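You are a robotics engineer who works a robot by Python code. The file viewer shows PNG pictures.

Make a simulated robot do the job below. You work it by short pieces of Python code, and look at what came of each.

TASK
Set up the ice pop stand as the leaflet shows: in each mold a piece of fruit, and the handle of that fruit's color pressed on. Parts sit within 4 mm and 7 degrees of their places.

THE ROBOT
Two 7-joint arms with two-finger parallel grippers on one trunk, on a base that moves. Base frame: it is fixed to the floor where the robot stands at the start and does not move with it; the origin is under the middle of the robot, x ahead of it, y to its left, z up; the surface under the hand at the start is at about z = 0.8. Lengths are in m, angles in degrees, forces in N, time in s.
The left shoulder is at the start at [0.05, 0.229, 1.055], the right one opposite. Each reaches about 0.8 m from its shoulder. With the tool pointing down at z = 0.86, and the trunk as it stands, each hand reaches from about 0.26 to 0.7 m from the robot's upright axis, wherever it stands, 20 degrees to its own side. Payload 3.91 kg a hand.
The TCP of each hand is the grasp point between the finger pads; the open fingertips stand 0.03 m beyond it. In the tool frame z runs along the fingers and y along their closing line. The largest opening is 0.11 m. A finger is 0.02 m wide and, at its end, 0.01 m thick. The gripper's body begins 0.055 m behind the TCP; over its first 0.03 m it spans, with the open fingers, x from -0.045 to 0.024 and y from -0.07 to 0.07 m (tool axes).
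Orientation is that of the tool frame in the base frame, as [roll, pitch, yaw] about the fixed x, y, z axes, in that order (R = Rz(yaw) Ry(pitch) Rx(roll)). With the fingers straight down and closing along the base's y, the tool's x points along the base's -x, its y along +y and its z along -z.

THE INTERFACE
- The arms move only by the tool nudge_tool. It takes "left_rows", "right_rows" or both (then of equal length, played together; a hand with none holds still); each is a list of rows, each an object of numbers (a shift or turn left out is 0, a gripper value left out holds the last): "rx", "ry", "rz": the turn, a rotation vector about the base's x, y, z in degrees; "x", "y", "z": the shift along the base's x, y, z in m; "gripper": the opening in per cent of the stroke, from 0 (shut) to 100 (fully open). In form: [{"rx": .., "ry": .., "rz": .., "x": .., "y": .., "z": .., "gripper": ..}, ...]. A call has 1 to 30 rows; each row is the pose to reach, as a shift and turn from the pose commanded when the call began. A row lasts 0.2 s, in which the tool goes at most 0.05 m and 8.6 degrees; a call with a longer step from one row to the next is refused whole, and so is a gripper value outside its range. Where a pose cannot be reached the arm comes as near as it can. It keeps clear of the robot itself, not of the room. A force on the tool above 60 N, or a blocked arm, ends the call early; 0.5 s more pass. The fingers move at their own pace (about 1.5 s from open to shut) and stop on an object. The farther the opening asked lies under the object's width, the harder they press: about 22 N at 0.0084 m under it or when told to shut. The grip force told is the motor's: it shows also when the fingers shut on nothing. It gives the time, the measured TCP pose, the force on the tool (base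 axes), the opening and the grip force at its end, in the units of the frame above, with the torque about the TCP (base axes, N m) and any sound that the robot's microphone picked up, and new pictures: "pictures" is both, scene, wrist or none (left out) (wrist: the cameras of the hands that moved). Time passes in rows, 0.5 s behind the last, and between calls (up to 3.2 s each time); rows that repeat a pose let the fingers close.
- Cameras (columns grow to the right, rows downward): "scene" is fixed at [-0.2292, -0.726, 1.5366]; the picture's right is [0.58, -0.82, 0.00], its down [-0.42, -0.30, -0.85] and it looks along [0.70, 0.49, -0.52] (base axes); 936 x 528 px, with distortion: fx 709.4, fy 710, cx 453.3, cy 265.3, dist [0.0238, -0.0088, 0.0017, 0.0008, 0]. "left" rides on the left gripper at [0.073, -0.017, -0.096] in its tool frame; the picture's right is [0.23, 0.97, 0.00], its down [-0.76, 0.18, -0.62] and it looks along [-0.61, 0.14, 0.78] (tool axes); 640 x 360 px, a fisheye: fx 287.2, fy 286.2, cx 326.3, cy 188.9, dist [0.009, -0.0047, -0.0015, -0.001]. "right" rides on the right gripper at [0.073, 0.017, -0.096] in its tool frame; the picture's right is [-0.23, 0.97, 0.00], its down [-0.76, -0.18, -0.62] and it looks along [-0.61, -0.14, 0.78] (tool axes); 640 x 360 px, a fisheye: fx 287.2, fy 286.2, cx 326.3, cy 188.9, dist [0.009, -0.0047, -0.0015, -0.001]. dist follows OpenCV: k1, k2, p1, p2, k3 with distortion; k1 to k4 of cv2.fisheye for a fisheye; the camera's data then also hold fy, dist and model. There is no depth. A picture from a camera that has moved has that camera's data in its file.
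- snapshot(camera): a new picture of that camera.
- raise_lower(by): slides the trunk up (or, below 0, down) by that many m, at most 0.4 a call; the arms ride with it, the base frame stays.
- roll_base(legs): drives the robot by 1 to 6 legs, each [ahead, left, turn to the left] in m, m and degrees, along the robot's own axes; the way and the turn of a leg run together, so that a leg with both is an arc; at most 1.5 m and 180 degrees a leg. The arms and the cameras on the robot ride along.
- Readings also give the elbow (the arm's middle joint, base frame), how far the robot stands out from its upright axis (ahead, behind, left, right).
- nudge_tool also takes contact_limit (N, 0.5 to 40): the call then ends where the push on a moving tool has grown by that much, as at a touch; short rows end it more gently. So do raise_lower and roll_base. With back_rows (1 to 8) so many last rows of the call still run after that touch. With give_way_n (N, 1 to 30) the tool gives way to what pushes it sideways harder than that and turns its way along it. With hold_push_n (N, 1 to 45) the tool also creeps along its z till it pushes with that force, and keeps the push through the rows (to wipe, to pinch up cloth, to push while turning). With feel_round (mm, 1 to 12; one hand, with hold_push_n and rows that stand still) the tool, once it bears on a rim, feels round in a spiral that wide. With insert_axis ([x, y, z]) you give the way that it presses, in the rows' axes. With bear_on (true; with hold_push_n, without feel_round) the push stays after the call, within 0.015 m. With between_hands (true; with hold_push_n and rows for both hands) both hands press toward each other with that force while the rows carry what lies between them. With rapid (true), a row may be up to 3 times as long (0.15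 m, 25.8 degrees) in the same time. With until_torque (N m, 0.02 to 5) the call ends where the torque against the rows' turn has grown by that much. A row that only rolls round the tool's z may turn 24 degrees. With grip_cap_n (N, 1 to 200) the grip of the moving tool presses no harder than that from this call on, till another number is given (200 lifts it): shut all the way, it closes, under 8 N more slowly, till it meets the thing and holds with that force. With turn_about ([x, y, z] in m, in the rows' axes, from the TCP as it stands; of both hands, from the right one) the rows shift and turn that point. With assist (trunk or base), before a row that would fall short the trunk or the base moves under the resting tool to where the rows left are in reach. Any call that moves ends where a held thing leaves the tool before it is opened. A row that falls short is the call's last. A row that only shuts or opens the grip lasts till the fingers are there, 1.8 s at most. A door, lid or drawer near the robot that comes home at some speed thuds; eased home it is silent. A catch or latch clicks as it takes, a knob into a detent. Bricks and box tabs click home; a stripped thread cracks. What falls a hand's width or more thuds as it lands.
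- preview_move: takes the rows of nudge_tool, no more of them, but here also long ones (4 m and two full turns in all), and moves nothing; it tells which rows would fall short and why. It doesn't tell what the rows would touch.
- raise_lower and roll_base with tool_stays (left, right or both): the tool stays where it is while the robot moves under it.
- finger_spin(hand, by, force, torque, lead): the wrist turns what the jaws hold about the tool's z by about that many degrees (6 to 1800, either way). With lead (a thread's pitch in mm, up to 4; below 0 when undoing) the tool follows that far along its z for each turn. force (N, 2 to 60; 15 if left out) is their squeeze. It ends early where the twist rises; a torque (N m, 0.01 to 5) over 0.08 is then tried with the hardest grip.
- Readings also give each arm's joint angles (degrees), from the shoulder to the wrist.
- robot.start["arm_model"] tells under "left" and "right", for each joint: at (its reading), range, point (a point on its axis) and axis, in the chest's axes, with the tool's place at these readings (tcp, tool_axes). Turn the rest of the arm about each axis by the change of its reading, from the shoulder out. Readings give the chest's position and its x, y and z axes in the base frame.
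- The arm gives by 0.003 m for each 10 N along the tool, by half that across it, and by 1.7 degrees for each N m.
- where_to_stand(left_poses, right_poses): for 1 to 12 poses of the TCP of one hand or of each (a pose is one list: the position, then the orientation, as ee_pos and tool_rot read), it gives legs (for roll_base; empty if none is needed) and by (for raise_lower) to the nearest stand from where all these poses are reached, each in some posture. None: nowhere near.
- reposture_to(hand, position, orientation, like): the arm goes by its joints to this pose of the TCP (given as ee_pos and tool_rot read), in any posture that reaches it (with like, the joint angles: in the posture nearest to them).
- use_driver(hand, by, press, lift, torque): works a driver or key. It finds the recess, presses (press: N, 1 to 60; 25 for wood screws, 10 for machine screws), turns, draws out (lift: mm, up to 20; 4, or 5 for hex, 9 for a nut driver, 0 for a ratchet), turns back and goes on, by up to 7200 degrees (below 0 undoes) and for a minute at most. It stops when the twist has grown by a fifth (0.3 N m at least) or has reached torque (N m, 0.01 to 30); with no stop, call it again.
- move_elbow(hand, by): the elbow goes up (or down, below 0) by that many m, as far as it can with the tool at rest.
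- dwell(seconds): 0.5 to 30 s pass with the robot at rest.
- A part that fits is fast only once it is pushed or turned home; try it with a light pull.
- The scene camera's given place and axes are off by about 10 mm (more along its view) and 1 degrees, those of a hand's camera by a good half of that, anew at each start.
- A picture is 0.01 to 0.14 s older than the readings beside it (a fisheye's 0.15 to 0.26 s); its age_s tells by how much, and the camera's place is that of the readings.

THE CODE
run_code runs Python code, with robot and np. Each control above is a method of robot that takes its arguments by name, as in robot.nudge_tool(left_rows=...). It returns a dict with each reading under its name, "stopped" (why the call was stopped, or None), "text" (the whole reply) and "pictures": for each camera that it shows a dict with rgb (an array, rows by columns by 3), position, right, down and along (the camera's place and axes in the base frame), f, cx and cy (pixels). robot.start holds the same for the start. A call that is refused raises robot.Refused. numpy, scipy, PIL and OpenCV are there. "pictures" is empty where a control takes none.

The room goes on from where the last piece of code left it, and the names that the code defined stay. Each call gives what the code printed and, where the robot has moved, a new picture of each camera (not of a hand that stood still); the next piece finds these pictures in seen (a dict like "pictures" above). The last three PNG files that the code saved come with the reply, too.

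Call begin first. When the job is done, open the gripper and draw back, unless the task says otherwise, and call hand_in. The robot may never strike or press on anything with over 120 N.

Request:
begin()

```text
The code runs in /workdir/runs/start0.
clock: 0.0
left_ee_pos: [0.2818, 0.6314, 1.0206]
left_tool_rot: [-179.9, 0.0, -180.0]
left_ft_force: [0.0, 0.0, 0.4]
left_ft_torque: [0.0, -0.05, 0.05]
left_finger_gap: 0.11
left_grasp_force: 0.0
left_joint angles: [114.4, 16.3, 81.5, 81.0, 67.0, 94.6, 80.0]
left_elbow: [0.3129, 0.3359, 1.1783]
right_ee_pos: [0.3886, -0.1487, 1.0236]
right_tool_rot: [179.9, 0.0, 180.0]
right_ft_force: [0.1, -0.3, 0.0]
right_ft_torque: [0.0, -0.02, -0.01]
right_finger_gap: 0.1099
right_grasp_force: 0.0
right_joint angles: [94.1, 38.0, -64.2, 110.0, -76.3, 115.2, -104.2]
right_elbow: [0.3045, -0.4049, 1.0795]
trunk travel left (down, up): [-0.275, 0.228]
robot x, y, heading: [0.0017, -0.001, -0.1]
stands out: [0.434, 0.295, 0.702, 0.474]
chest position: [0.0, 0.0007, 1.0547]
chest axes: [[1.0, 0.0, 0.0], [0.0, 1.0, 0.0], [0.0, 0.0, 1.0]]
at 0 s; pictures: scene, right, left
```

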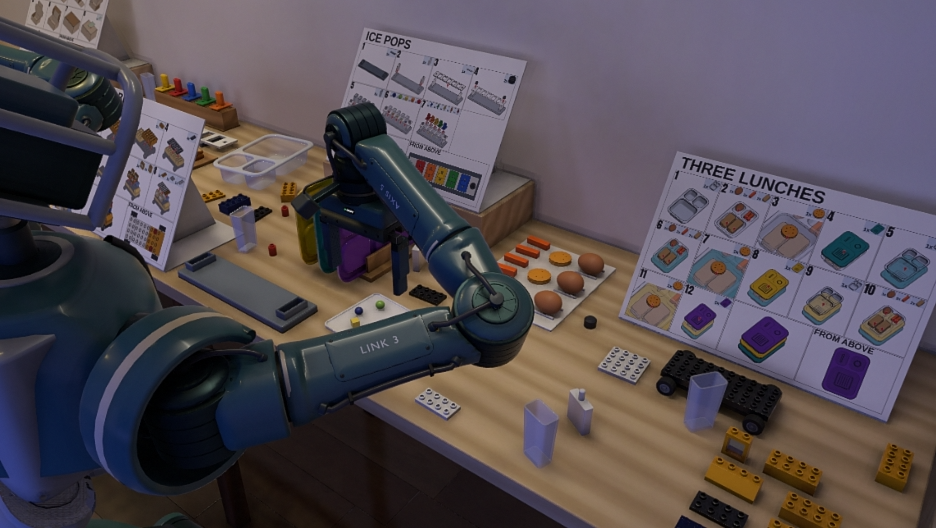

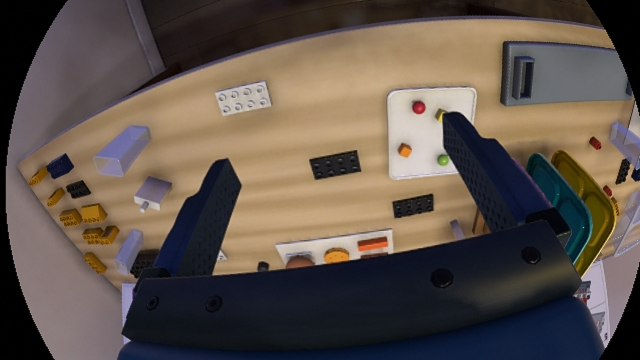

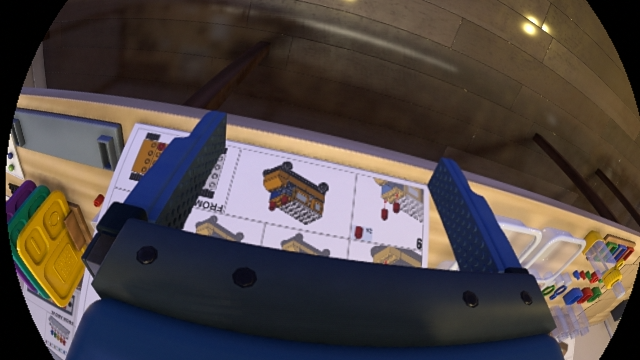

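```python
import cv2, json
from PIL import Image
print(robot.start.keys())
for k,v in robot.start['pictures'].items():
    print(k,{a:(b if a!='rgb' else b.shape) for a,b in v.items()})
print(robot.start['arm_model'])
def crop(img,box,s,name):
    x0,y0,x1,y1=box
    im=cv2.resize(np.ascontiguousarray(img[y0:y1,x0:x1]),None,fx=s,fy=s,interpolation=cv2.INTER_CUBIC)
    Image.fromarray(im).save(name)
sc=robot.start['pictures']['scene']['rgb']
crop(sc,(330,15,540,220),5,'a.png')
crop(sc,(120,50,460,350),3.5,'b.png')
```

```text
dict_keys(['stopped', 'text', 'clock', 'left_ee_pos', 'left_tool_rot', 'left_ft_force', 'left_ft_torque', 'left_finger_gap', 'left_grasp_force', 'left_joint angles', 'left_elbow', 'right_ee_pos', 'right_tool_rot', 'right_ft_force', 'right_ft_torque', 'right_finger_gap', 'right_grasp_force', 'right_joint angles', 'right_elbow', 'trunk travel left (down, up)', 'robot x, y, heading', 'stands out', 'chest position', 'chest axes', 'pictures', 'arm_model'])
scene {'position': array([-0.2292, -0.726 ,  1.5366]), 'right': array([ 0.5778, -0.8162,  0.    ]), 'down': array([-0.4236, -0.2999, -0.8548]), 'along': array([ 0.6977,  0.4939, -0.519 ]), 'f': 709.4, 'cx': 453.3, 'cy': 265.3, 'fy': 710.0, 'dist': array([ 0.0238, -0.0088,  0.0017,  0.0008,  0.    ]), 'model': 'radial', 'age_s': 0.104, 'rgb': (528, 936, 3)}
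right {'position': array([ 0.3177, -0.1306,  1.1204]), 'right': array([ 2.293e-01,  9.734e-01, -3.000e-04]), 'down': array([ 0.7615, -0.1792,  0.6229]), 'along': array([ 0.6063, -0.143 , -0.7823]), 'f': 287.2, 'cx': 326.3, 'cy': 188.9, 'fy': 286.2, 'dist': array([ 0.009 , -0.0047, -0.0015, -0.001 ]), 'model': 'fisheye', 'age_s': 0.178, 'rgb': (360, 640, 3)}
left {'position': array([0.209 , 0.6152, 1.1182]), 'right': array([-2.273e-01,  9.738e-01, -6.000e-04]), 'down': array([0.7605, 0.1778, 0.6245]), 'along': array([ 0.6083,  0.1414, -0.7811]), 'f': 287.2, 'cx': 326.3, 'cy': 188.9, 'fy': 286.2, 'dist': array([ 0.009 , -0.0047, -0.0015, -0.001 ]), 'model': 'fisheye', 'age_s': 0.177, 'rgb': (360, 640, 3)}
{'left': {'at': [114.45, 16.26, 81.51, 80.98, 67.04, 94.65, 79.99], 'range': [[-66.0, 170.0], [-23.0, 147.0], [-147.0, 147.0], [2.0, 144.0], [-164.0, 164.0], [-115.0, 115.0], [-172.0, 172.0]], 'point': [[0.05, 0.1646, 0.0], [0.05, 0.229, 0.0], [0.1313, 0.255, 0.0369], [0.3146, 0.3348, 0.1236], [0.3163, 0.4316, 0.1392], [0.2812, 0.6319, 0.1559], [0.2812, 0.6319, 0.1009]], 'axis': [[0.0, -1.0, 0.0], [-0.4139, 0.0, 0.9103], [-0.8739, -0.2801, -0.3973], [-0.3717, -0.1417, 0.9175], [0.1724, -0.9816, -0.0818], [-0.9849, -0.1729, -0.0005], [-0.0004, -0.0008, 1.0]], 'slides': [False, False, False, False, False, False, False], 'tcp': [0.2813, 0.632, -0.0341], 'tool_axes': [[-1.0, 0.0009, -0.0004], [0.0009, 1.0, 0.0008], [0.0004, 0.0008, -1.0]]}, 'right': {'at': [94.06, 38.0, -64.23, 110.02, -76.31, 115.16, -104.16], 'range': [[-66.0, 170.0], [-23.0, 147.0], [-147.0, 147.0], [2.0, 144.0], [-164.0, 164.0], [-115.0, 115.0], [-172.0, 172.0]], 'point': [[0.05, -0.1646, 0.0], [0.05, -0.229, 0.0], [0.1231, -0.2863, 0.0052], [0.3041, -0.4057, 0.0267], [0.3437, -0.3281, 0.0718], [0.3889, -0.1491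, 0.1586], [0.3889, -0.1491, 0.1036]], 'axis': [[0.0, -1.0, 0.0], [0.0707, 0.0, -0.9975], [0.7861, -0.6156, 0.0557], [-0.3306, -0.3426, 0.8794], [0.2216, 0.8776, 0.4252], [-0.9696, 0.2448, 0.0], [0.0, 0.0, -1.0]], 'slides': [False, False, False, False, False, False, False], 'tcp': [0.3889, -0.1491, -0.0314], 'tool_axes': [[-1.0, 0.0001, 0.0], [0.0001, 1.0, 0.0], [0.0, 0.0, -1.0]]}}
at 0 s; pictures: a.png, b.png
```

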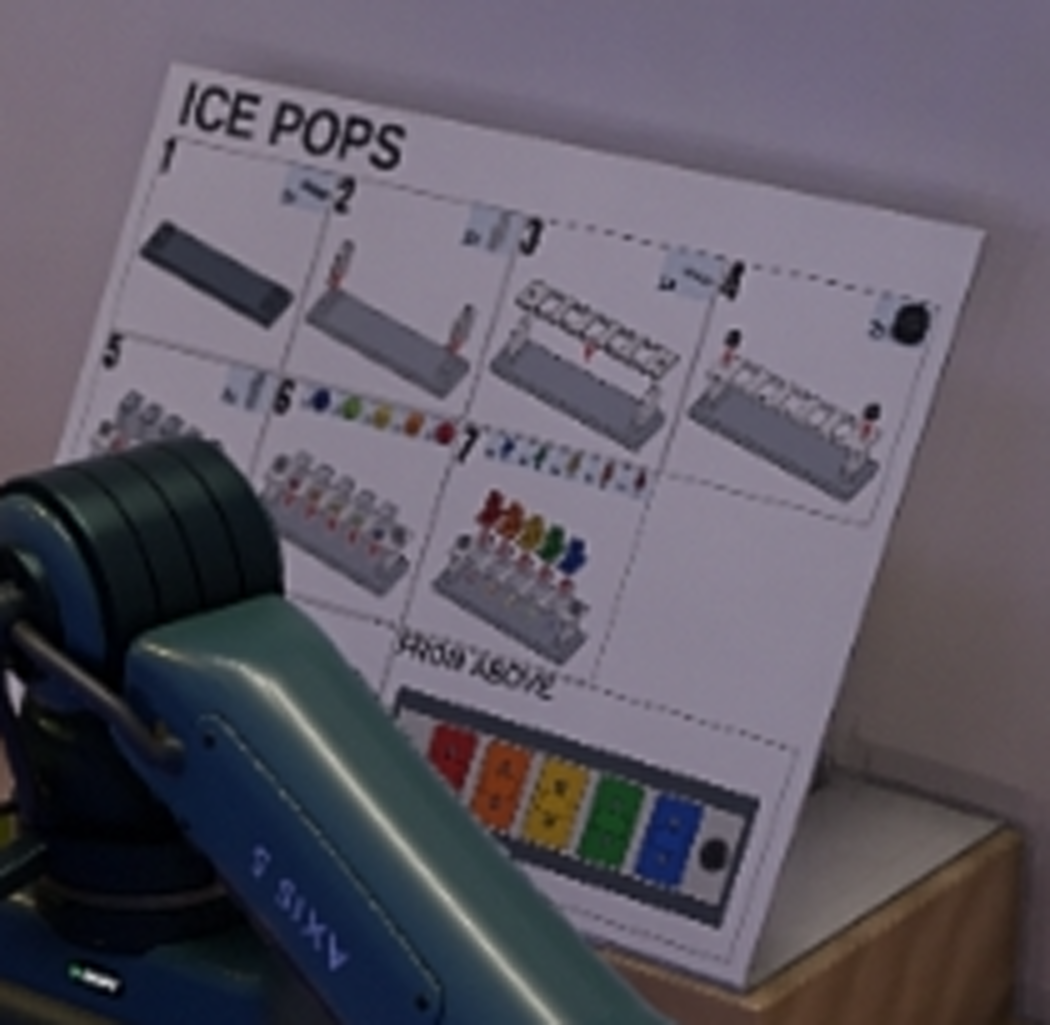

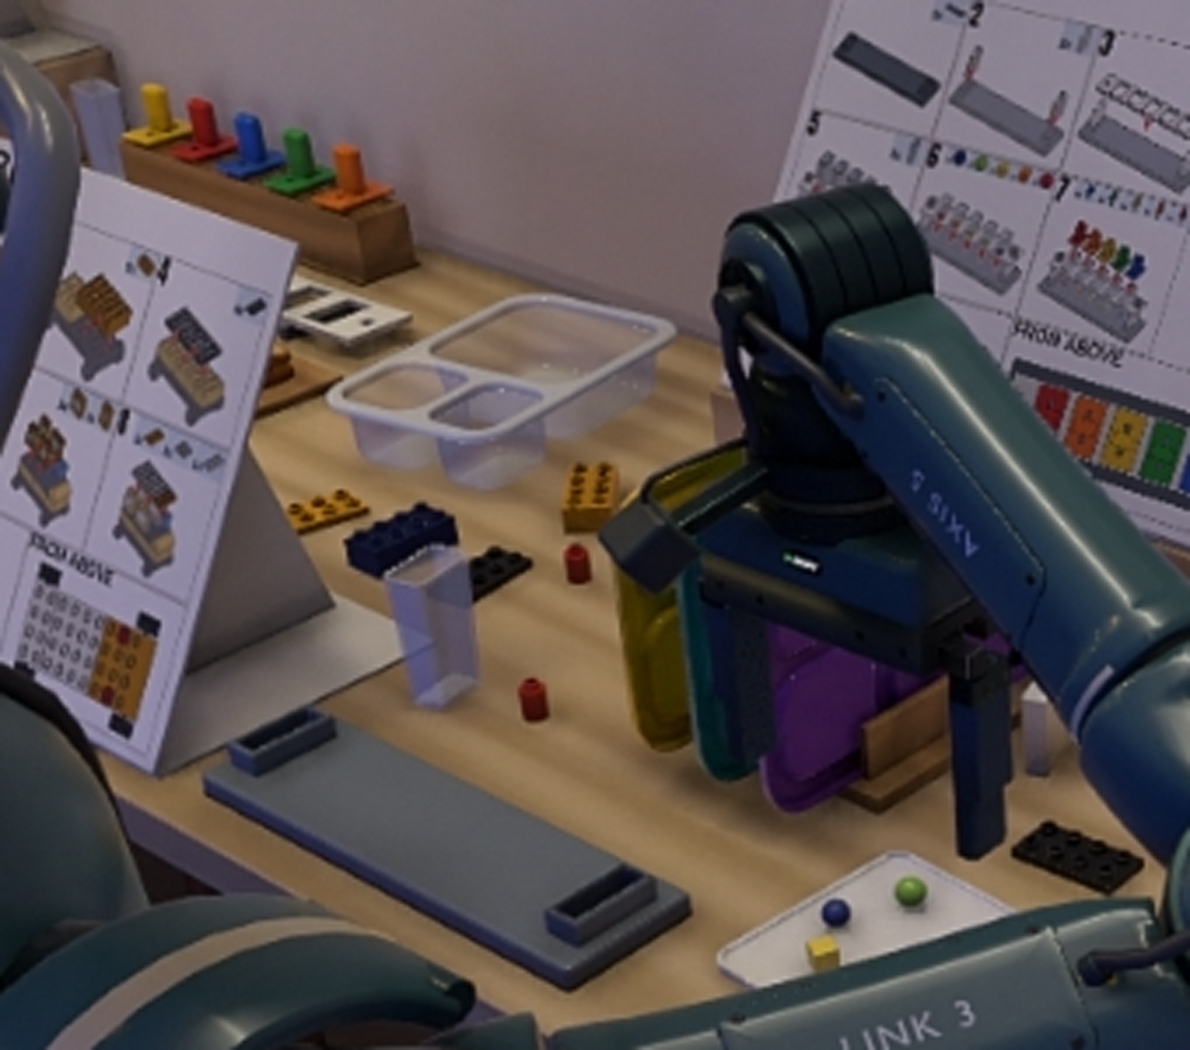

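```python
from scipy.spatial.transform import Rotation as Rot
np.set_printoptions(precision=4,suppress=True,linewidth=160)
def Kof(c): return np.array([[c['f'],0,c['cx']],[0,c['fy'],c['cy']],[0,0,1.]])
def Rof(c): return np.array([c['right'],c['down'],c['along']]).T
def ray(c,uv):
    p=np.array(uv,float).reshape(-1,1,2)
    if c['model']=='fisheye':
        q=cv2.fisheye.undistortPoints(p,Kof(c),np.array(c['dist'],float)).reshape(-1,2)
    else:
        q=cv2.undistortPoints(p,Kof(c),np.array(c['dist'],float)).reshape(-1,2)
    d=np.c_[q,np.ones(len(q))]@Rof(c).T
    d/=np.linalg.norm(d,axis=1)[:,None]
    return d[0] if np.ndim(uv)==1 else d
def onz(c,uv,z):
    d=ray(c,uv); o=np.array(c['position'])
    if d.ndim==1: return o+d*(z-o[2])/d[2]
    return o+d*((z-o[2])/d[:,2])[:,None]
def proj(c,P):
    P=np.array(P,float); one=P.ndim==1
    Q=(P.reshape(-1,3)-c['position'])@Rof(c)
    if c['model']=='fisheye':
        r=np.hypot(Q[:,0],Q[:,1])+1e-12; th=np.arctan2(r,Q[:,2]); k=c['dist']
        td=th*(1+k[0]*th**2+k[1]*th**4+k[2]*th**6+k[3]*th**8)
        uv=np.c_[c['f']*td*Q[:,0]/r+c['cx'],c['fy']*td*Q[:,1]/r+c['cy']]
    else:
        uv=cv2.projectPoints(Q.reshape(-1,1,3),np.zeros(3),np.zeros(3),Kof(c),np.array(c['dist'],float))[0].reshape(-1,2)
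    return uv[0] if one else uv
def tri(obs):
    A=np.zeros((3,3));b=np.zeros(3)
    for c,uv in obs:
        d=ray(c,uv);M=np.eye(3)-np.outer(d,d);A+=M;b+=M@c['position']
    P=np.linalg.solve(A,b)
    return P,[np.round(proj(c,P)-uv,1) for c,uv in obs]
S0=robot.start['pictures']['scene'];R0=robot.start['pictures']['right'];L0=robot.start['pictures']['left']
print('green',tri([(S0,(380,304.5)),(R0,(443,160))]))
print('white brick',tri([(S0,(437,402)),(R0,(243,98))]))
for n,uv in dict(base_a=(178,275),base_b=(283,333),base_c=(318,310),mold1=(247,250),mold2=(540,462),mold3=(698,428),post1=(580,432),post2=(417,270),cap=(590,325),boxc=(533,222),boxc2=(490,255),handlesbox=(224,131),rack=(220,145),leafL=(165,270),lunchleaf=(620,320),lunchleaf2=(890,420),edge=(355,400),edge2=(520,520)).items():
    print(n,onz(S0,uv,0.8))
```

```text
green (array([ 0.5273, -0.0326,  0.8376]), [array([-0.8,  0.6]), array([-0.4,  1.4])])
white brick (array([ 0.4032, -0.2477,  0.8186]), [array([-0.6,  0.4]), array([-0.2,  0.9])])
base_a [0.4212 0.3931 0.8   ]
base_b [0.4075 0.0852 0.8   ]
base_c [0.4923 0.0851 0.8   ]
mold1 [0.5642 0.3594 0.8   ]
mold2 [ 0.4061 -0.4218  0.8   ]
mold3 [ 0.596  -0.5757  0.8   ]
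post1 [ 0.4895 -0.4407  0.8   ]
post2 [0.7049 0.0233 0.8   ]
cap [ 0.7351 -0.3372  0.8   ]
boxc [ 1.0147 -0.0625  0.8   ]
boxc2 [ 0.8377 -0.0629  0.8   ]
handlesbox [0.9894 0.9515 0.8   ]
rack [0.9118 0.8735 0.8   ]
leafL [0.4181 0.4298 0.8   ]
lunchleaf [ 0.7796 -0.3738  0.8   ]
lunchleaf2 [ 0.7755 -0.797   0.8   ]
edge [ 0.3524 -0.1309  0.8   ]
edge2 [ 0.3076 -0.4484  0.8   ]
at 0 s; pictures: none, as the robot has not moved
```

```python
ST={'r':robot.start}
def upd(r):
    ST['r']=r
    return r
def eul(e): return Rot.from_euler('xyz',e,degrees=True)
def pose(h):
    r=ST['r']; return np.array(r[h+'_ee_pos'],float),eul(r[h+'_tool_rot'])
def rz(a): return Rot.from_euler('z',a,degrees=True)
def ry(a): return Rot.from_euler('y',a,degrees=True)
def rx(a): return Rot.from_euler('x',a,degrees=True)
DOWN=eul([180,0,180])
def down(yaw=0,pitch=0,roll=0):
    # pitch>0: fingers lean forward (+x before yaw)
    return rz(yaw)*ry(-pitch)*rx(roll)*DOWN
def show(h=None):
    r=ST['r']
    for k in ([h] if h else ['left','right']):
        print(k,'pos',np.array(r[k+'_ee_pos']),'rot',r[k+'_tool_rot'],'F',r[k+'_ft_force'],'T',r[k+'_ft_torque'],'gap',r[k+'_finger_gap'],'gf',r[k+'_grasp_force'],'q',r[k+'_joint angles'],'el',r[k+'_elbow'])
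    ex=[l for l in r['text'].split('\n') if not l.startswith(('left_','right_','clock','trunk travel','robot x','stands out','chest'))]
    print('  t',r['clock'],'stopped:',r['stopped'],ex)
def mkrows(p0,R0_,wps,step=0.03,astep=6,grip=None):
    rows=[];pa,Ra=p0,R0_
    for pb,Rb in wps:
        pb=np.array(pb,float)
        dv=(Rb*Ra.inv()).as_rotvec()
        n=max(1,int(np.ceil(max(np.linalg.norm(pb-pa)/step,np.degrees(np.linalg.norm(dv))/astep)-1e-6)))
        for i in range(1,n+1):
            p=pa+(pb-pa)*i/n; Rr=Rot.from_rotvec(dv*i/n)*Ra
            rows.append((p,Rr))
        pa,Ra=pb,Rb
    return rows
def torows(p0,R0_,seq,grip=None):
    out=[]
    for p,Rr in seq:
        d=p-p0;v=(Rr*R0_.inv()).as_rotvec(degrees=True)
        row=dict(x=float(d[0]),y=float(d[1]),z=float(d[2]),rx=float(v[0]),ry=float(v[1]),rz=float(v[2]))
        if grip is not None: row['gripper']=float(grip)
        out.append(row)
    return out
def preview(h,wps,step=0.04,astep=8):
    p0,R0_=pose(h)
    seq=mkrows(p0,R0_,wps,step,astep)
    if len(seq)>30: seq=[seq[i] for i in np.linspace(0,len(seq)-1,30).astype(int)]
    r=robot.preview_move(**{h+'_rows':torows(p0,R0_,seq)})
    return r['text']
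def path(h,wps,step=0.03,astep=6,grip=None,verbose=True,**kw):
    p0,R0_=pose(h)
    wps=[(p0 if p is None else p, R0_ if R is None else R) for p,R in wps]
    seq=mkrows(p0,R0_,wps,step,astep)
    while seq:
        ch,seq=seq[:30],seq[30:]
        r=upd(getattr(robot,'nudge_tool')(**{h+'_rows':torows(p0,R0_,ch,grip)},**kw))
        if r['stopped']: break
        p0,R0_=ch[-1]
    p,Rr=pose(h)
    e=np.array(wps[-1][0])-p; ea=np.degrees((wps[-1][1]*Rr.inv()).magnitude())
    if verbose or r['stopped'] or np.linalg.norm(e)>0.004 or ea>2:
        show(h); print('  err mm',np.round(e*1000,1),'deg',round(ea,2))
    return r
def goto(h,p=None,R=None,**kw): return path(h,[(p,R)],**kw)
def rel(h,d,**kw):
    p,R=pose(h); return goto(h,p+np.array(d),R,**kw)
def grip(h,w,**kw):
    r=upd(robot.nudge_tool(**{h+'_rows':[{'gripper':float(np.clip(w/0.11*100,0,100))}]*2},**kw)); show(h); return r
PICS={}
def snap(cam,name=None):
    r=robot.snapshot(camera=cam); c=r['pictures'][cam]
    if name: PICS[name]=c
    return c
def big(c,name,s=2,box=None,rot=False,gamma=1.0):
    im=c['rgb']
    if box: im=im[box[1]:box[3],box[0]:box[2]]
    im=cv2.resize(np.ascontiguousarray(im),None,fx=s,fy=s,interpolation=cv2.INTER_CUBIC)
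    if gamma!=1: im=(255*(im/255.)**gamma).astype(np.uint8)
    if rot: im=im[::-1,::-1]
    Image.fromarray(np.ascontiguousarray(im)).save(name)
r=upd(robot.raise_lower(by=0.17)); show()
print(r['text'])
```

```text
left pos [0.2807 0.6327 1.19  ] rot [-179.9, 0.0, -180.0] F [-0.1, 0.6, -0.1] T [0.02, 0.02, 0.02] gap 0.11 gf 0.1 q [114.4, 16.3, 81.5, 81.0, 67.0, 94.6, 80.0] el [0.3153, 0.3335, 1.3483]
right pos [ 0.3897 -0.1486  1.193 ] rot [179.9, 0.0, 180.0] F [-0.2, 0.7, 0.4] T [-0.01, 0.03, 0.01] gap 0.1099 gf 0.1 q [94.0, 38.0, -64.2, 110.0, -76.3, 115.2, -104.2] el [0.3043, -0.4061, 1.2515]
  t 2.8 stopped: None []
clock: 2.8
left_ee_pos: [0.2807, 0.6327, 1.19]
left_tool_rot: [-179.9, 0.0, -180.0]
left_ft_force: [-0.1, 0.6, -0.1]
left_ft_torque: [0.02, 0.02, 0.02]
left_finger_gap: 0.11
left_grasp_force: 0.1
left_joint angles: [114.4, 16.3, 81.5, 81.0, 67.0, 94.6, 80.0]
left_elbow: [0.3153, 0.3335, 1.3483]
right_ee_pos: [0.3897, -0.1486, 1.193]
right_tool_rot: [179.9, 0.0, 180.0]
right_ft_force: [-0.2, 0.7, 0.4]
right_ft_torque: [-0.01, 0.03, 0.01]
right_finger_gap: 0.1099
right_grasp_force: 0.1
right_joint angles: [94.0, 38.0, -64.2, 110.0, -76.3, 115.2, -104.2]
right_elbow: [0.3043, -0.4061, 1.2515]
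trunk travel left (down, up): [-0.445, 0.058]
robot x, y, heading: [0.0017, -0.001, -0.1]
stands out: [0.434, 0.295, 0.702, 0.474]
chest position: [0.0002, -0.0001, 1.2242]
chest axes: [[1.0, 0.0, -0.0001], [0.0, 1.0, 0.0], [0.0001, 0.0, 1.0]]
at 3 s; pictures: scene, right, left
```

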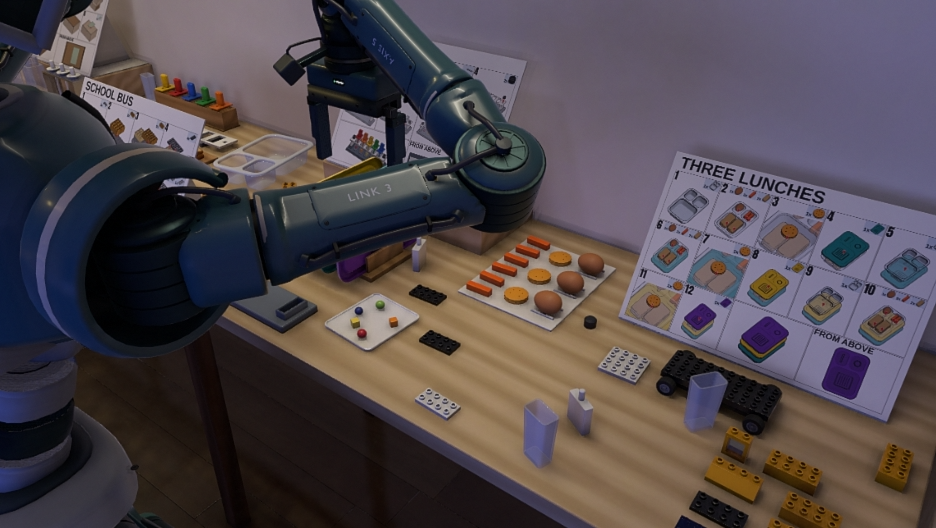

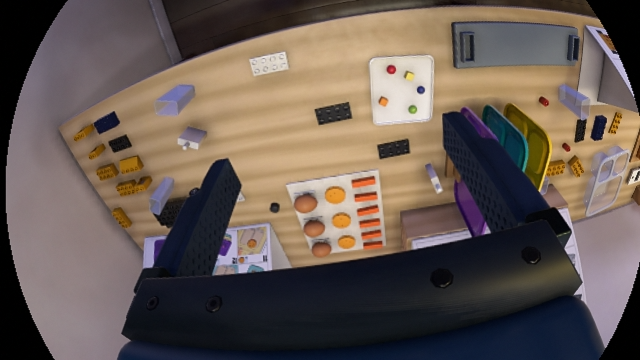

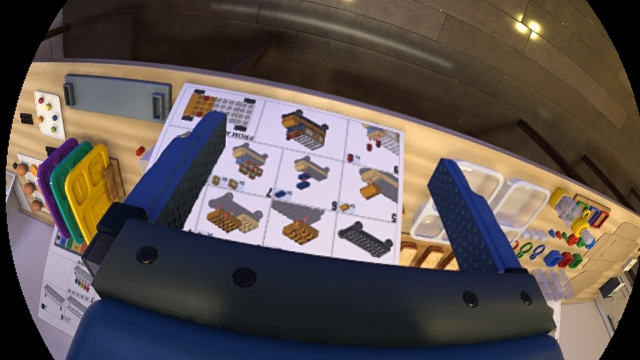

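```python
PICS['S1']=seen['scene'];PICS['R1']=seen['right'];PICS['L1']=seen['left']
print(preview('right',[((0.58,0.05,1.12),down(15,35))]))
```

```text
every row is in reach
at 3 s; pictures: scene
```

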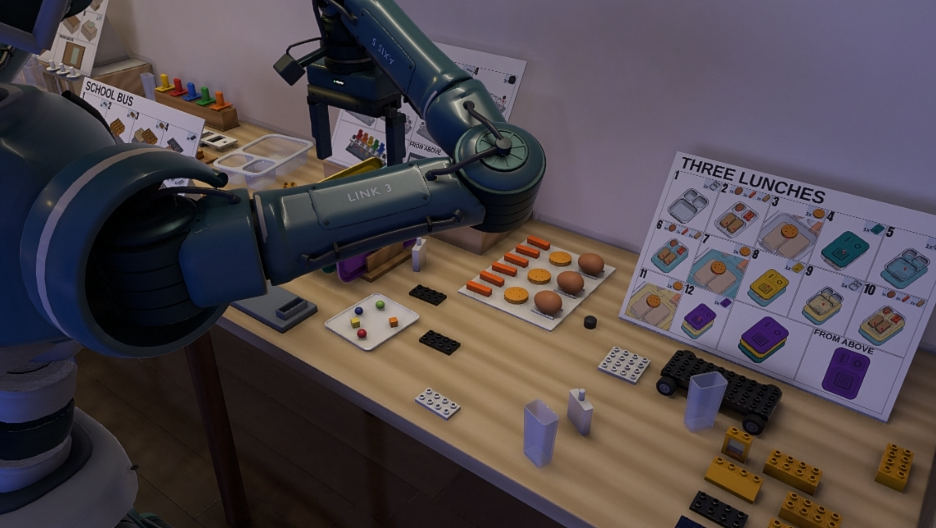

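```python
goto('right',(0.58,0.05,1.12),down(15,35))
c=snap('right','R2');big(c,'a.png',2.5,rot=True)
```

```text
right pos [0.5788 0.0519 1.1225] rot [-179.7, 35.0, -164.7] F [-0.7, 0.2, -0.6] T [0.0, -0.01, 0.0] gap 0.1099 gf 0.2 q [95.3, 8.0, -87.4, 78.8, -115.0, 75.1, -121.2] el [0.357, -0.2538, 1.254]
  t 5.3 stopped: None ["right joints allow a turn about the tool's z of: [320.0, -50.0]"]
  err mm [ 1.2 -1.9 -2.5] deg 0.28
at 5 s; pictures: scene, right, a.png
```

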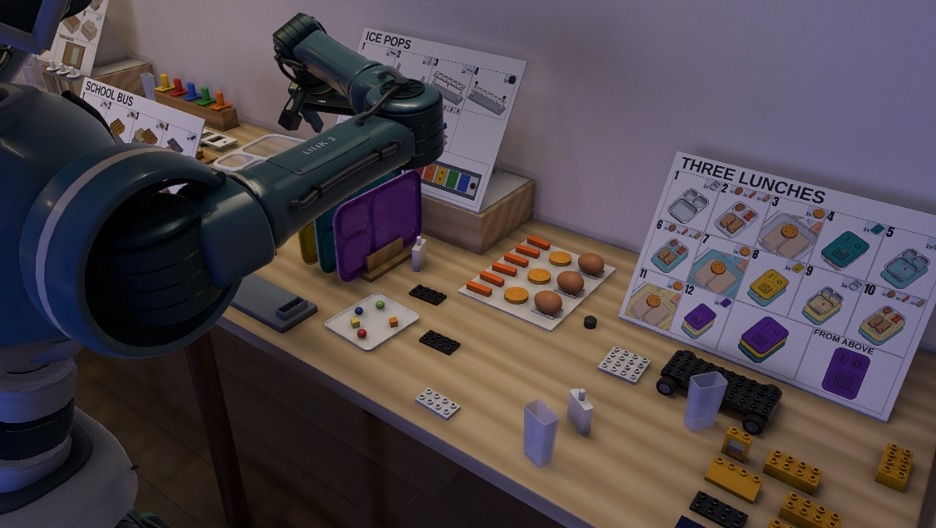

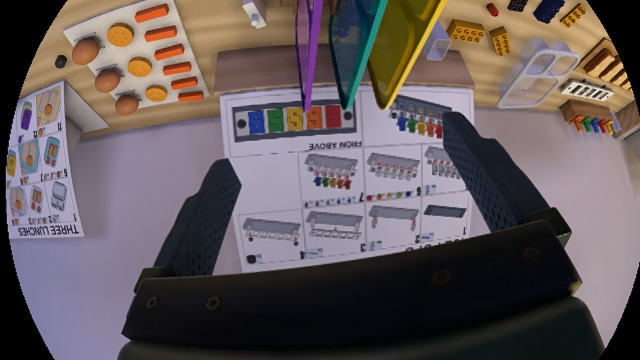

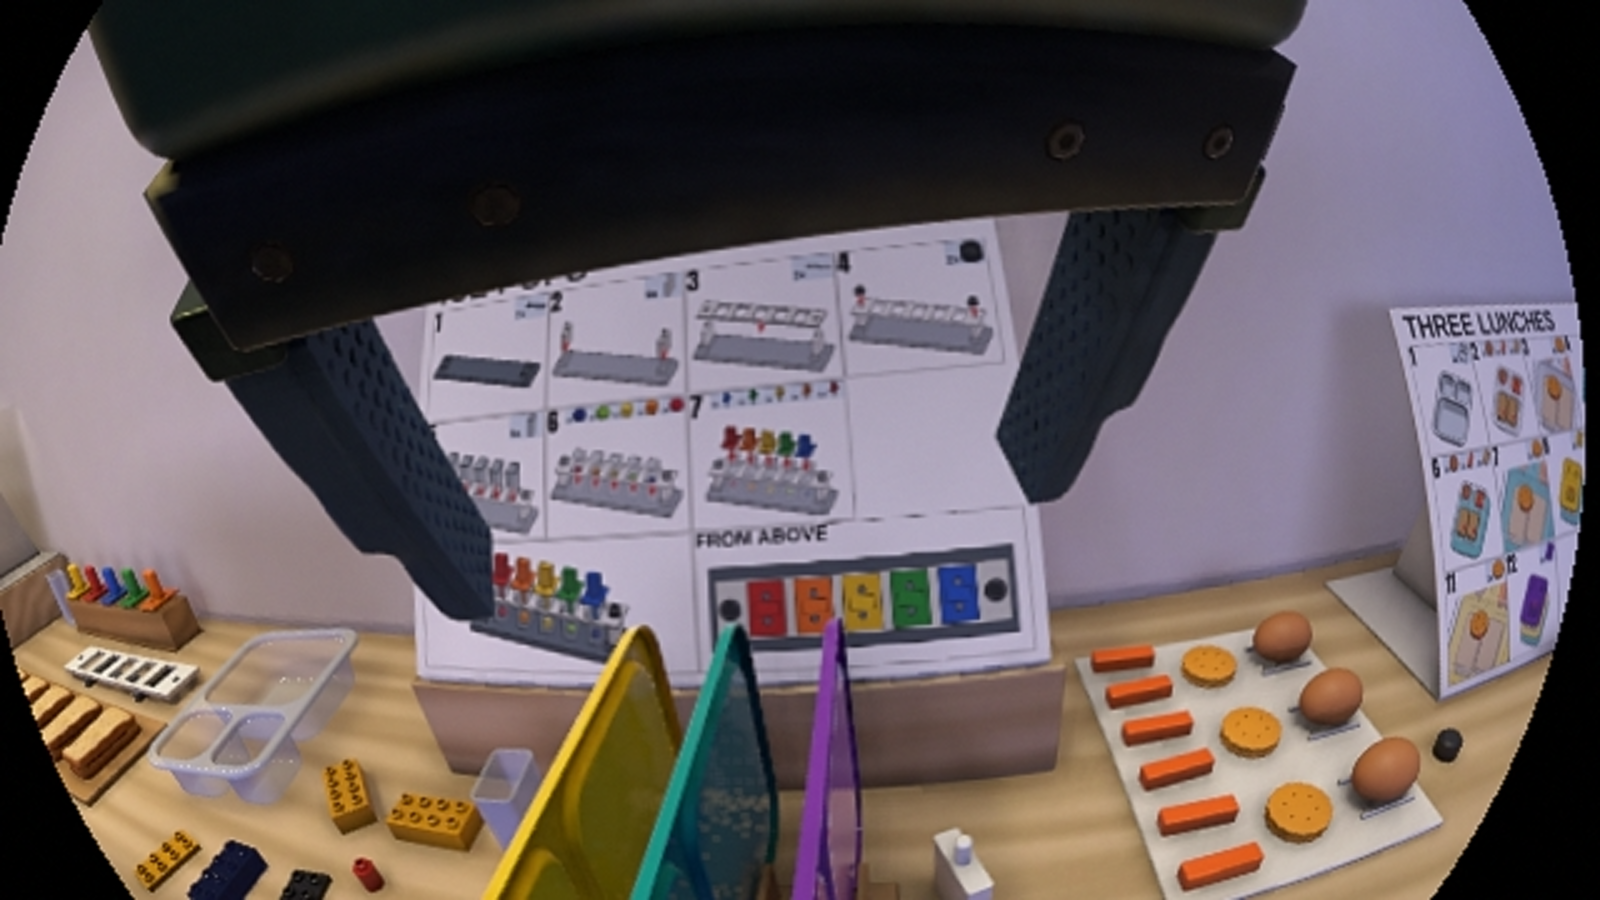

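```python
PICS['S2']=seen['scene'];R2=PICS['R2'];S2=PICS['S2']
def unrot(u,v,s=2.5): return (639.5-(u+.5)/s,359.5-(v+.5)/s)
print('BR',tri([(S2,(479,211)),(R2,unrot(1052,660))]))
print('TR',tri([(S2,(527,61)),(R2,unrot(995,218))]))
print('lid',tri([(S2,(415,172)),(R2,unrot(835,622))]))
print('cap',tri([(S2,(590,322)),(R2,unrot(1448,744))]))
print('post2 pin',tri([(S2,(420,240)),(R2,unrot(962,846))]))
print('orange handle',tri([(S2,(218.5,91)),(R2,unrot(150,573))]))
print('yellow handle',tri([(S2,(164,74)),(R2,unrot(72,566))]))
print('rack',tri([(S2,(237,141)),(R2,unrot(199,665))]))
```

```text
BR (array([ 0.7932, -0.0587,  0.9104]), [array([-1.8,  3.5]), array([-0.3,  5.2])])
TR (array([ 0.956 , -0.0623,  1.1536]), [array([1.4, 8.1]), array([3.8, 8.1])])
lid (array([0.7482, 0.0587, 0.9795]), [array([-1.2,  2.8]), array([-0.1,  5. ])])
cap (array([ 0.7153, -0.3433,  0.818 ]), [array([-0.9,  1.2]), array([-0.1,  1.5])])
post2 pin (array([0.6902, 0.0057, 0.8771]), [array([-1.5,  1.5]), array([-1. ,  3.1])])
orange handle (array([0.9957, 0.9614, 0.8963]), [array([-0.7,  6.2]), array([0.6, 5.3])])
yellow handle (array([0.9806, 1.1869, 0.9095]), [array([-0.9,  6.2]), array([0.3, 4.8])])
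rack (array([0.859 , 0.7208, 0.852 ]), [array([1.9, 4.1]), array([2.6, 3.4])])
at 5 s; pictures: none, as the robot has not moved
```

```python
print(preview('right',[((0.70,0.07,1.11),down(20,38))]))
```

```text
every row is in reach
at 5 s; pictures: scene
```

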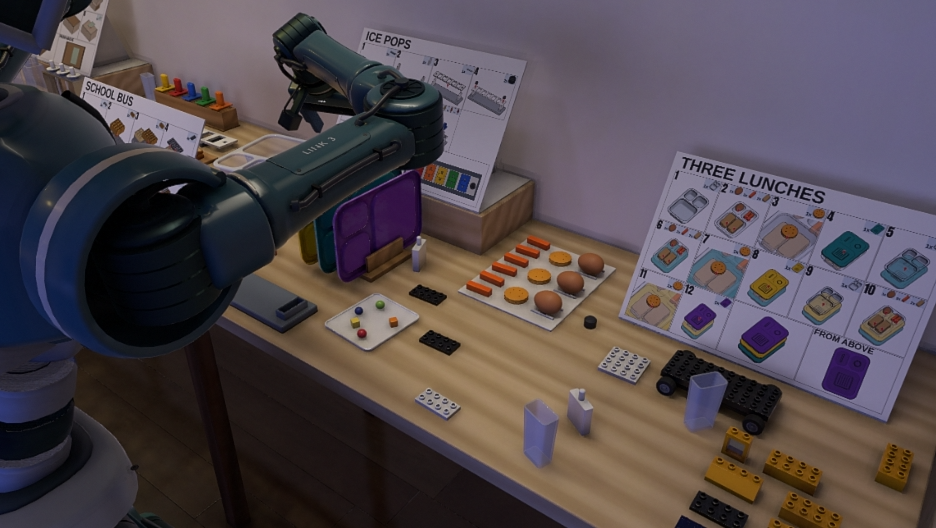

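```python
goto('right',(0.70,0.07,1.11),down(20,38))
c=snap('right','R3');big(c,'a.png',4.5,box=(170,0,500,270),rot=True)
```

```text
right pos [0.7012 0.0671 1.1092] rot [180.0, 38.0, -160.0] F [0.6, 1.2, 0.7] T [-0.06, 0.0, 0.01] gap 0.1099 gf 0.0 q [92.0, -10.3, -84.4, 30.8, -108.4, 59.1, -155.3] el [0.3494, -0.1517, 1.234]
  t 6.7 stopped: None ["right joints allow a turn about the tool's z of: [330.0, -10.0]"]
  err mm [-1.2  2.9  0.8] deg 0.0
at 7 s; pictures: scene, right, a.png
```

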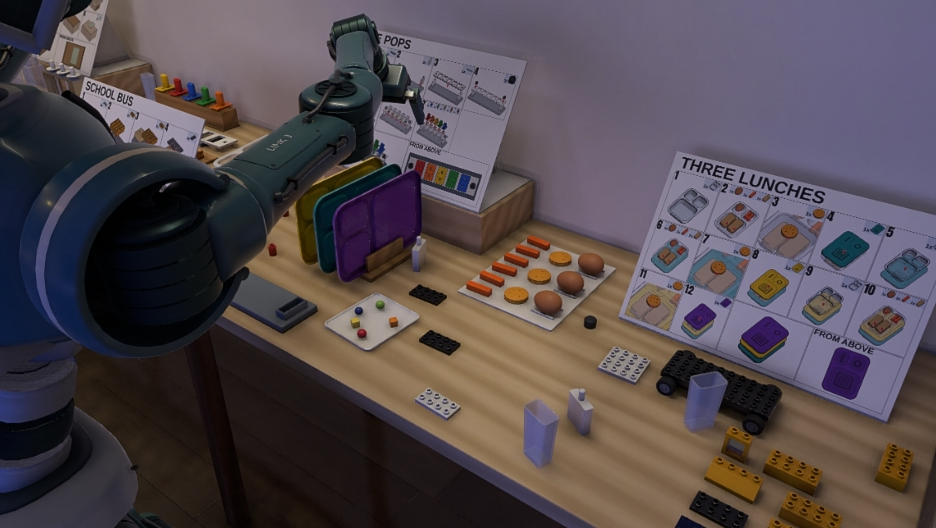

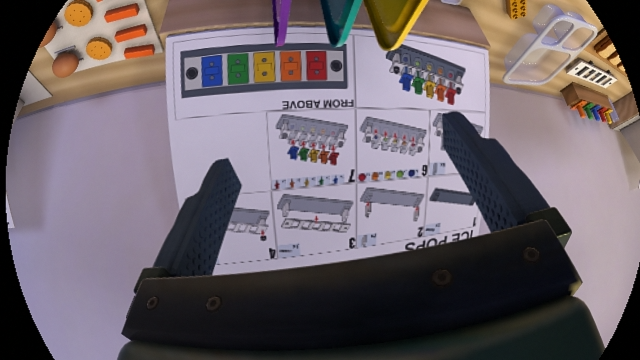

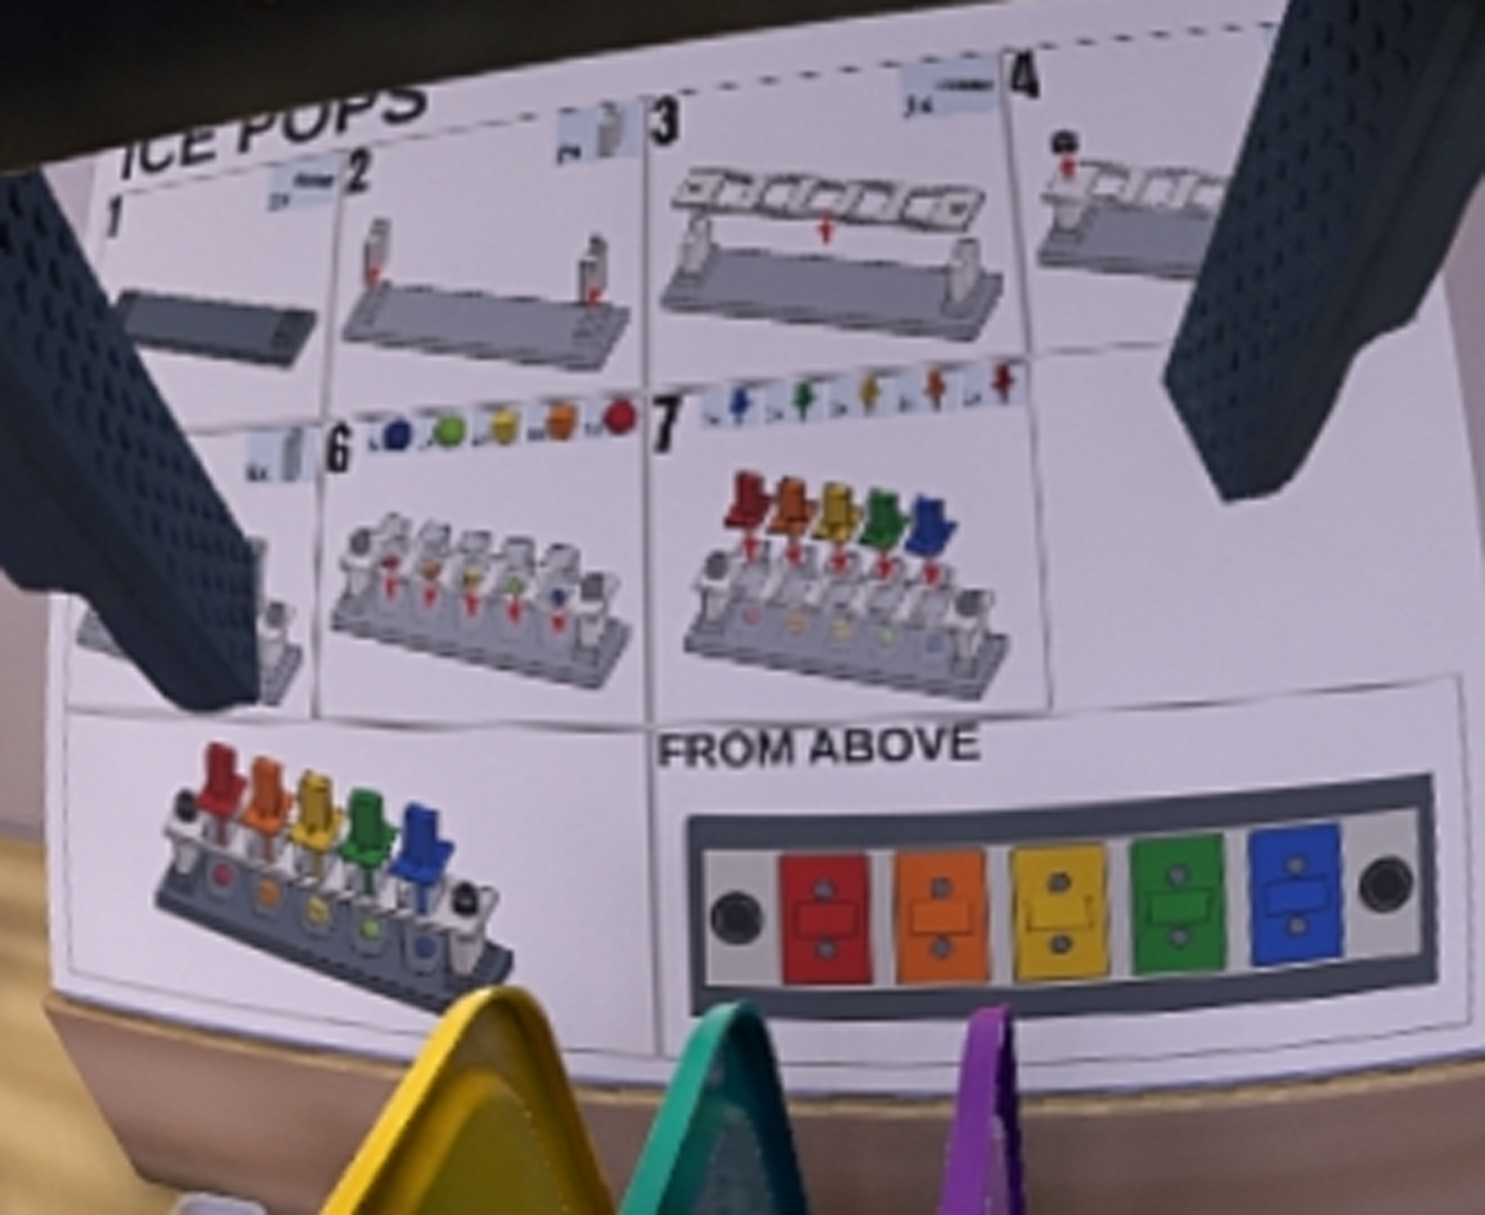

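```python
def snap(cam,name=None):
    r=robot.snapshot(camera=cam); c=r['pictures'][cam]
    if cam!='scene':
        if cam+'_ee_pos' in r:
            upd(r)
        c['tp'],c['tR']=pose(cam); c['hand']=cam; c['base']=ST['r'].get('robot x, y, heading')
    if name: PICS[name]=c
    return c
r=robot.snapshot(camera='right'); print(r.keys()); print(r['text'])
goto('right',(0.52,-0.05,1.12),down(15,15))
goto('right',(0.46,-0.15,1.05),down(0,0))
r=upd(robot.dwell(seconds=0.5));show('right')
r=upd(robot.dwell(seconds=0.5));show('right')
c=snap('right','C0'); print(c['position'],c['tp']+c['tR'].apply([0.073,0.017,-0.096]), c['tR'].inv().apply(c['position']-c['tp']))
print(c['tR'].inv().as_matrix()@Rof(c))
```

```text
dict_keys(['stopped', 'text', 'taken', 'pictures'])
taken
right pos [ 0.517  -0.0489  1.1192] rot [179.8, 15.2, -165.2] F [0.1, -0.3, 0.6] T [0.03, 0.05, -0.04] gap 0.1099 gf 0.0 q [96.1, 22.6, -83.9, 90.2, -96.3, 89.1, -127.3] el [0.3435, -0.3299, 1.2604]
  t 8.7 stopped: None ["right joints allow a turn about the tool's z of: [310.0, -40.0]"]
  err mm [ 3.  -1.1  0.8] deg 0.31
right pos [ 0.4629 -0.1506  1.0516] rot [-180.0, -0.1, -179.9] F [0.7, -0.3, -0.3] T [-0.05, 0.03, -0.01] gap 0.1099 gf 0.1 q [89.3, 38.3, -86.1, 100.3, -89.8, 93.6, -118.1] el [0.3054, -0.4052, 1.2237]
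  t 10.1 stopped: None ["right joints allow a turn about the tool's z of: [290.0, -50.0]"]
  err mm [-2.9  0.6 -1.6] deg 0.14
right pos [ 0.4631 -0.1504  1.0518] rot [-179.9, -0.1, -179.8] F [0.3, 0.5, 0.0] T [0.01, 0.02, 0.02] gap 0.1099 gf 0.0 q [89.3, 38.2, -86.1, 100.3, -89.8, 93.7, -118.1] el [0.3054, -0.4052, 1.2237]
  t 10.6 stopped: None []
right pos [ 0.4632 -0.1503  1.052 ] rot [-179.9, -0.1, -179.8] F [0.2, -0.7, 1.1] T [-0.01, 0.0, 0.01] gap 0.1099 gf 0.0 q [89.4, 38.2, -86.1, 100.3, -89.8, 93.7, -118.1] el [0.3054, -0.4052, 1.2237]
  t 11.1 stopped: None []
[ 0.3909 -0.132   1.1471] [ 0.3903 -0.1334  1.1481] [ 0.0724  0.0184 -0.095 ]
[[-0.2258 -0.7637 -0.6048]
 [ 0.9741 -0.1769 -0.1403]
 [ 0.0003 -0.6208  0.7839]]
at 11 s; pictures: scene, right
```

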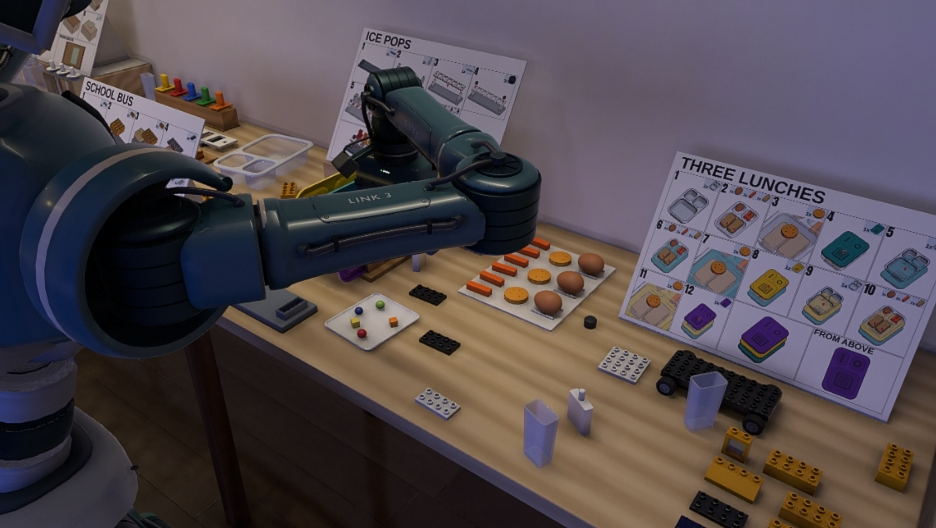

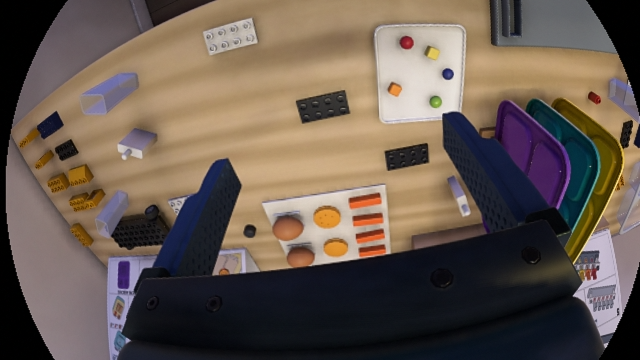

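```python
CMD={h:pose(h) for h in ('left','right')}
LOG=[]
def resync(h): CMD[h]=pose(h)
def path(h,wps,step=0.03,astep=6,grip=None,verbose=False,hold=0,**kw):
    p0,R0_=CMD[h]
    w2=[];pa,Ra=p0,R0_
    for p,R in wps:
        pa=pa if p is None else np.array(p,float); Ra=Ra if R is None else R; w2.append((pa,Ra))
    wps=w2
    seq=mkrows(p0,R0_,wps,step,astep); seq+= [seq[-1]]*hold
    while seq:
        ch,seq=seq[:30],seq[30:]
        r=upd(robot.nudge_tool(**{h+'_rows':torows(p0,R0_,ch,grip)},**kw))
        if r['stopped']:
            resync(h); break
        p0,R0_=ch[-1]; CMD[h]=(p0,R0_)
    p,Rr=pose(h)
    e=np.array(wps[-1][0])-p; ea=np.degrees((wps[-1][1]*Rr.inv()).magnitude())
    if verbose or r['stopped'] or np.linalg.norm(e)>0.005 or ea>2 or 'sound' in r['text'] or 'short' in r['text']:
        show(h); print('  err mm',np.round(e*1000,1),'deg',round(ea,2))
    return r
def rel(h,d,**kw):
    p,R=CMD[h]; return goto(h,p+np.array(d),R,**kw)
def snap(cam,name=None):
    r=robot.snapshot(camera=cam); c=r['pictures'][cam]
    if cam!='scene':
        c['tp'],c['tR']=pose(cam); c['cp'],c['cR']=CMD[cam]; c['hand']=cam; c['base']=ST['r'].get('robot x, y, heading'); c['gap']=ST['r'][cam+'_finger_gap']
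    if name: PICS[name]=c
    return c
cal=[((0.46,-0.15,1.05),down(0,0)),((0.48,-0.15,0.97),down(0,0)),((0.50,-0.20,0.95),down(30,0)),((0.52,-0.25,0.97),down(60,0)),((0.55,-0.20,0.97),down(45,-15)),
((0.50,-0.15,0.95),down(10,-15)),((0.45,-0.15,0.95),down(-20,10)),((0.42,-0.22,0.97),down(10,25)),((0.50,-0.28,0.99),down(-20,10)),((0.54,-0.20,0.95),down(-25,0)),((0.56,-0.2,1.02),down(0,5,15)),((0.50,-0.3,1.02),down(10,5,-10)),((0.45,-0.08,0.97),down(20,0))]
for i,(p,R) in enumerate(cal):
    t=preview('right',[(np.array(p),R)])
    if 'every row' not in t: print(i,t); continue
    goto('right',p,R,hold=2)
    c=snap('right','C%d'%i)
    print(i,np.round((c['tp']-c['cp'])*1000,1),np.round((c['cR'].inv()*c['tR']).as_rotvec(degrees=True),2),np.round(c['tR'].inv().apply(c['position']-c['tp'])*1000,1),np.round(c['cR'].inv().apply(c['position']-c['cp'])*1000,1))
def sheet(names,fn,cols=3,s=1):
    ims=[PICS[n]['rgb'] for n in names if n in PICS]
    while len(ims)%cols: ims.append(ims[0]*0)
    im=np.vstack([np.hstack(ims[i:i+cols]) for i in range(0,len(ims),cols)])
    Image.fromarray(cv2.resize(im,None,fx=s,fy=s)).save(fn)
sheet(['C%d'%i for i in range(1,13)],'a.png')
```

```text
0 [-0.5 -1.1 -2.1] [0.1 0.2 0.3] [ 72.9  18.1 -96.1] [ 73.   17.5 -94.2]
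1 [-0.3  0.4 -0.3] [0.1 0.2 0.3] [ 71.2  16.3 -95.2] [ 71.1  17.2 -95.1]
2 [ 0.1  0.3 -3.7] [-0.1  0.3  0.4] [ 72.9  16.8 -97.5] [ 72.1  17.4 -94.2]
3 right hand would fall short: row 2, 3, 4 (row 2: joint 7 at its end (1 is at the shoulder); short by 0.009 m and 5.0 degrees; another posture of the arm reaches the last pose; with assist the robot looks for a place from which the rows are in reach)
4 right hand would fall short: row 2, 3 (row 2: joint 7 at its end (1 is at the shoulder); short by 0.009 m and 4.0 degrees; another posture of the arm reaches the last pose; with assist the robot looks for a place from which the rows are in reach)
5 [-0.1 -0.6 -1.6] [0.07 0.2  0.1 ] [ 74.   17.2 -95.5] [ 73.4  16.8 -94.1]
6 [-1.5  0.  -2.6] [-0.11 -0.    0.49] [ 73.3  16.8 -96.9] [ 75.   16.7 -94.7]
7 [-1.2 -1.1 -2.1] [0.23 0.   0.27] [ 71.5  18.4 -95.5] [ 73.6  18.3 -94.1]
8 [-1.2 -1.  -1. ] [-0.03  0.3   0.39] [ 74.7  16.2 -96. ] [ 75.   15.3 -95.6]
9 [-2.6 -1.2 -1.3] [-0.   0.1  0.2] [ 73.9  17.8 -95.8] [ 75.5  15.9 -94.6]
10 [-0.9 -1.6 -0.6] [0.03 0.02 0.31] [ 74.1  19.  -94.6] [ 74.9  17.8 -94.5]
11 [-0.4 -1.1 -2.1] [-0.2   0.1  -0.02] [ 72.3  17.5 -95.3] [ 72.9  16.5 -93.3]
12 [-0.9 -0.8 -2.5] [ 0.2 -0.2  0.2] [ 70.6  18.6 -94.9] [ 72.   18.8 -92.1]
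at 28 s; pictures: scene, right, a.png
```

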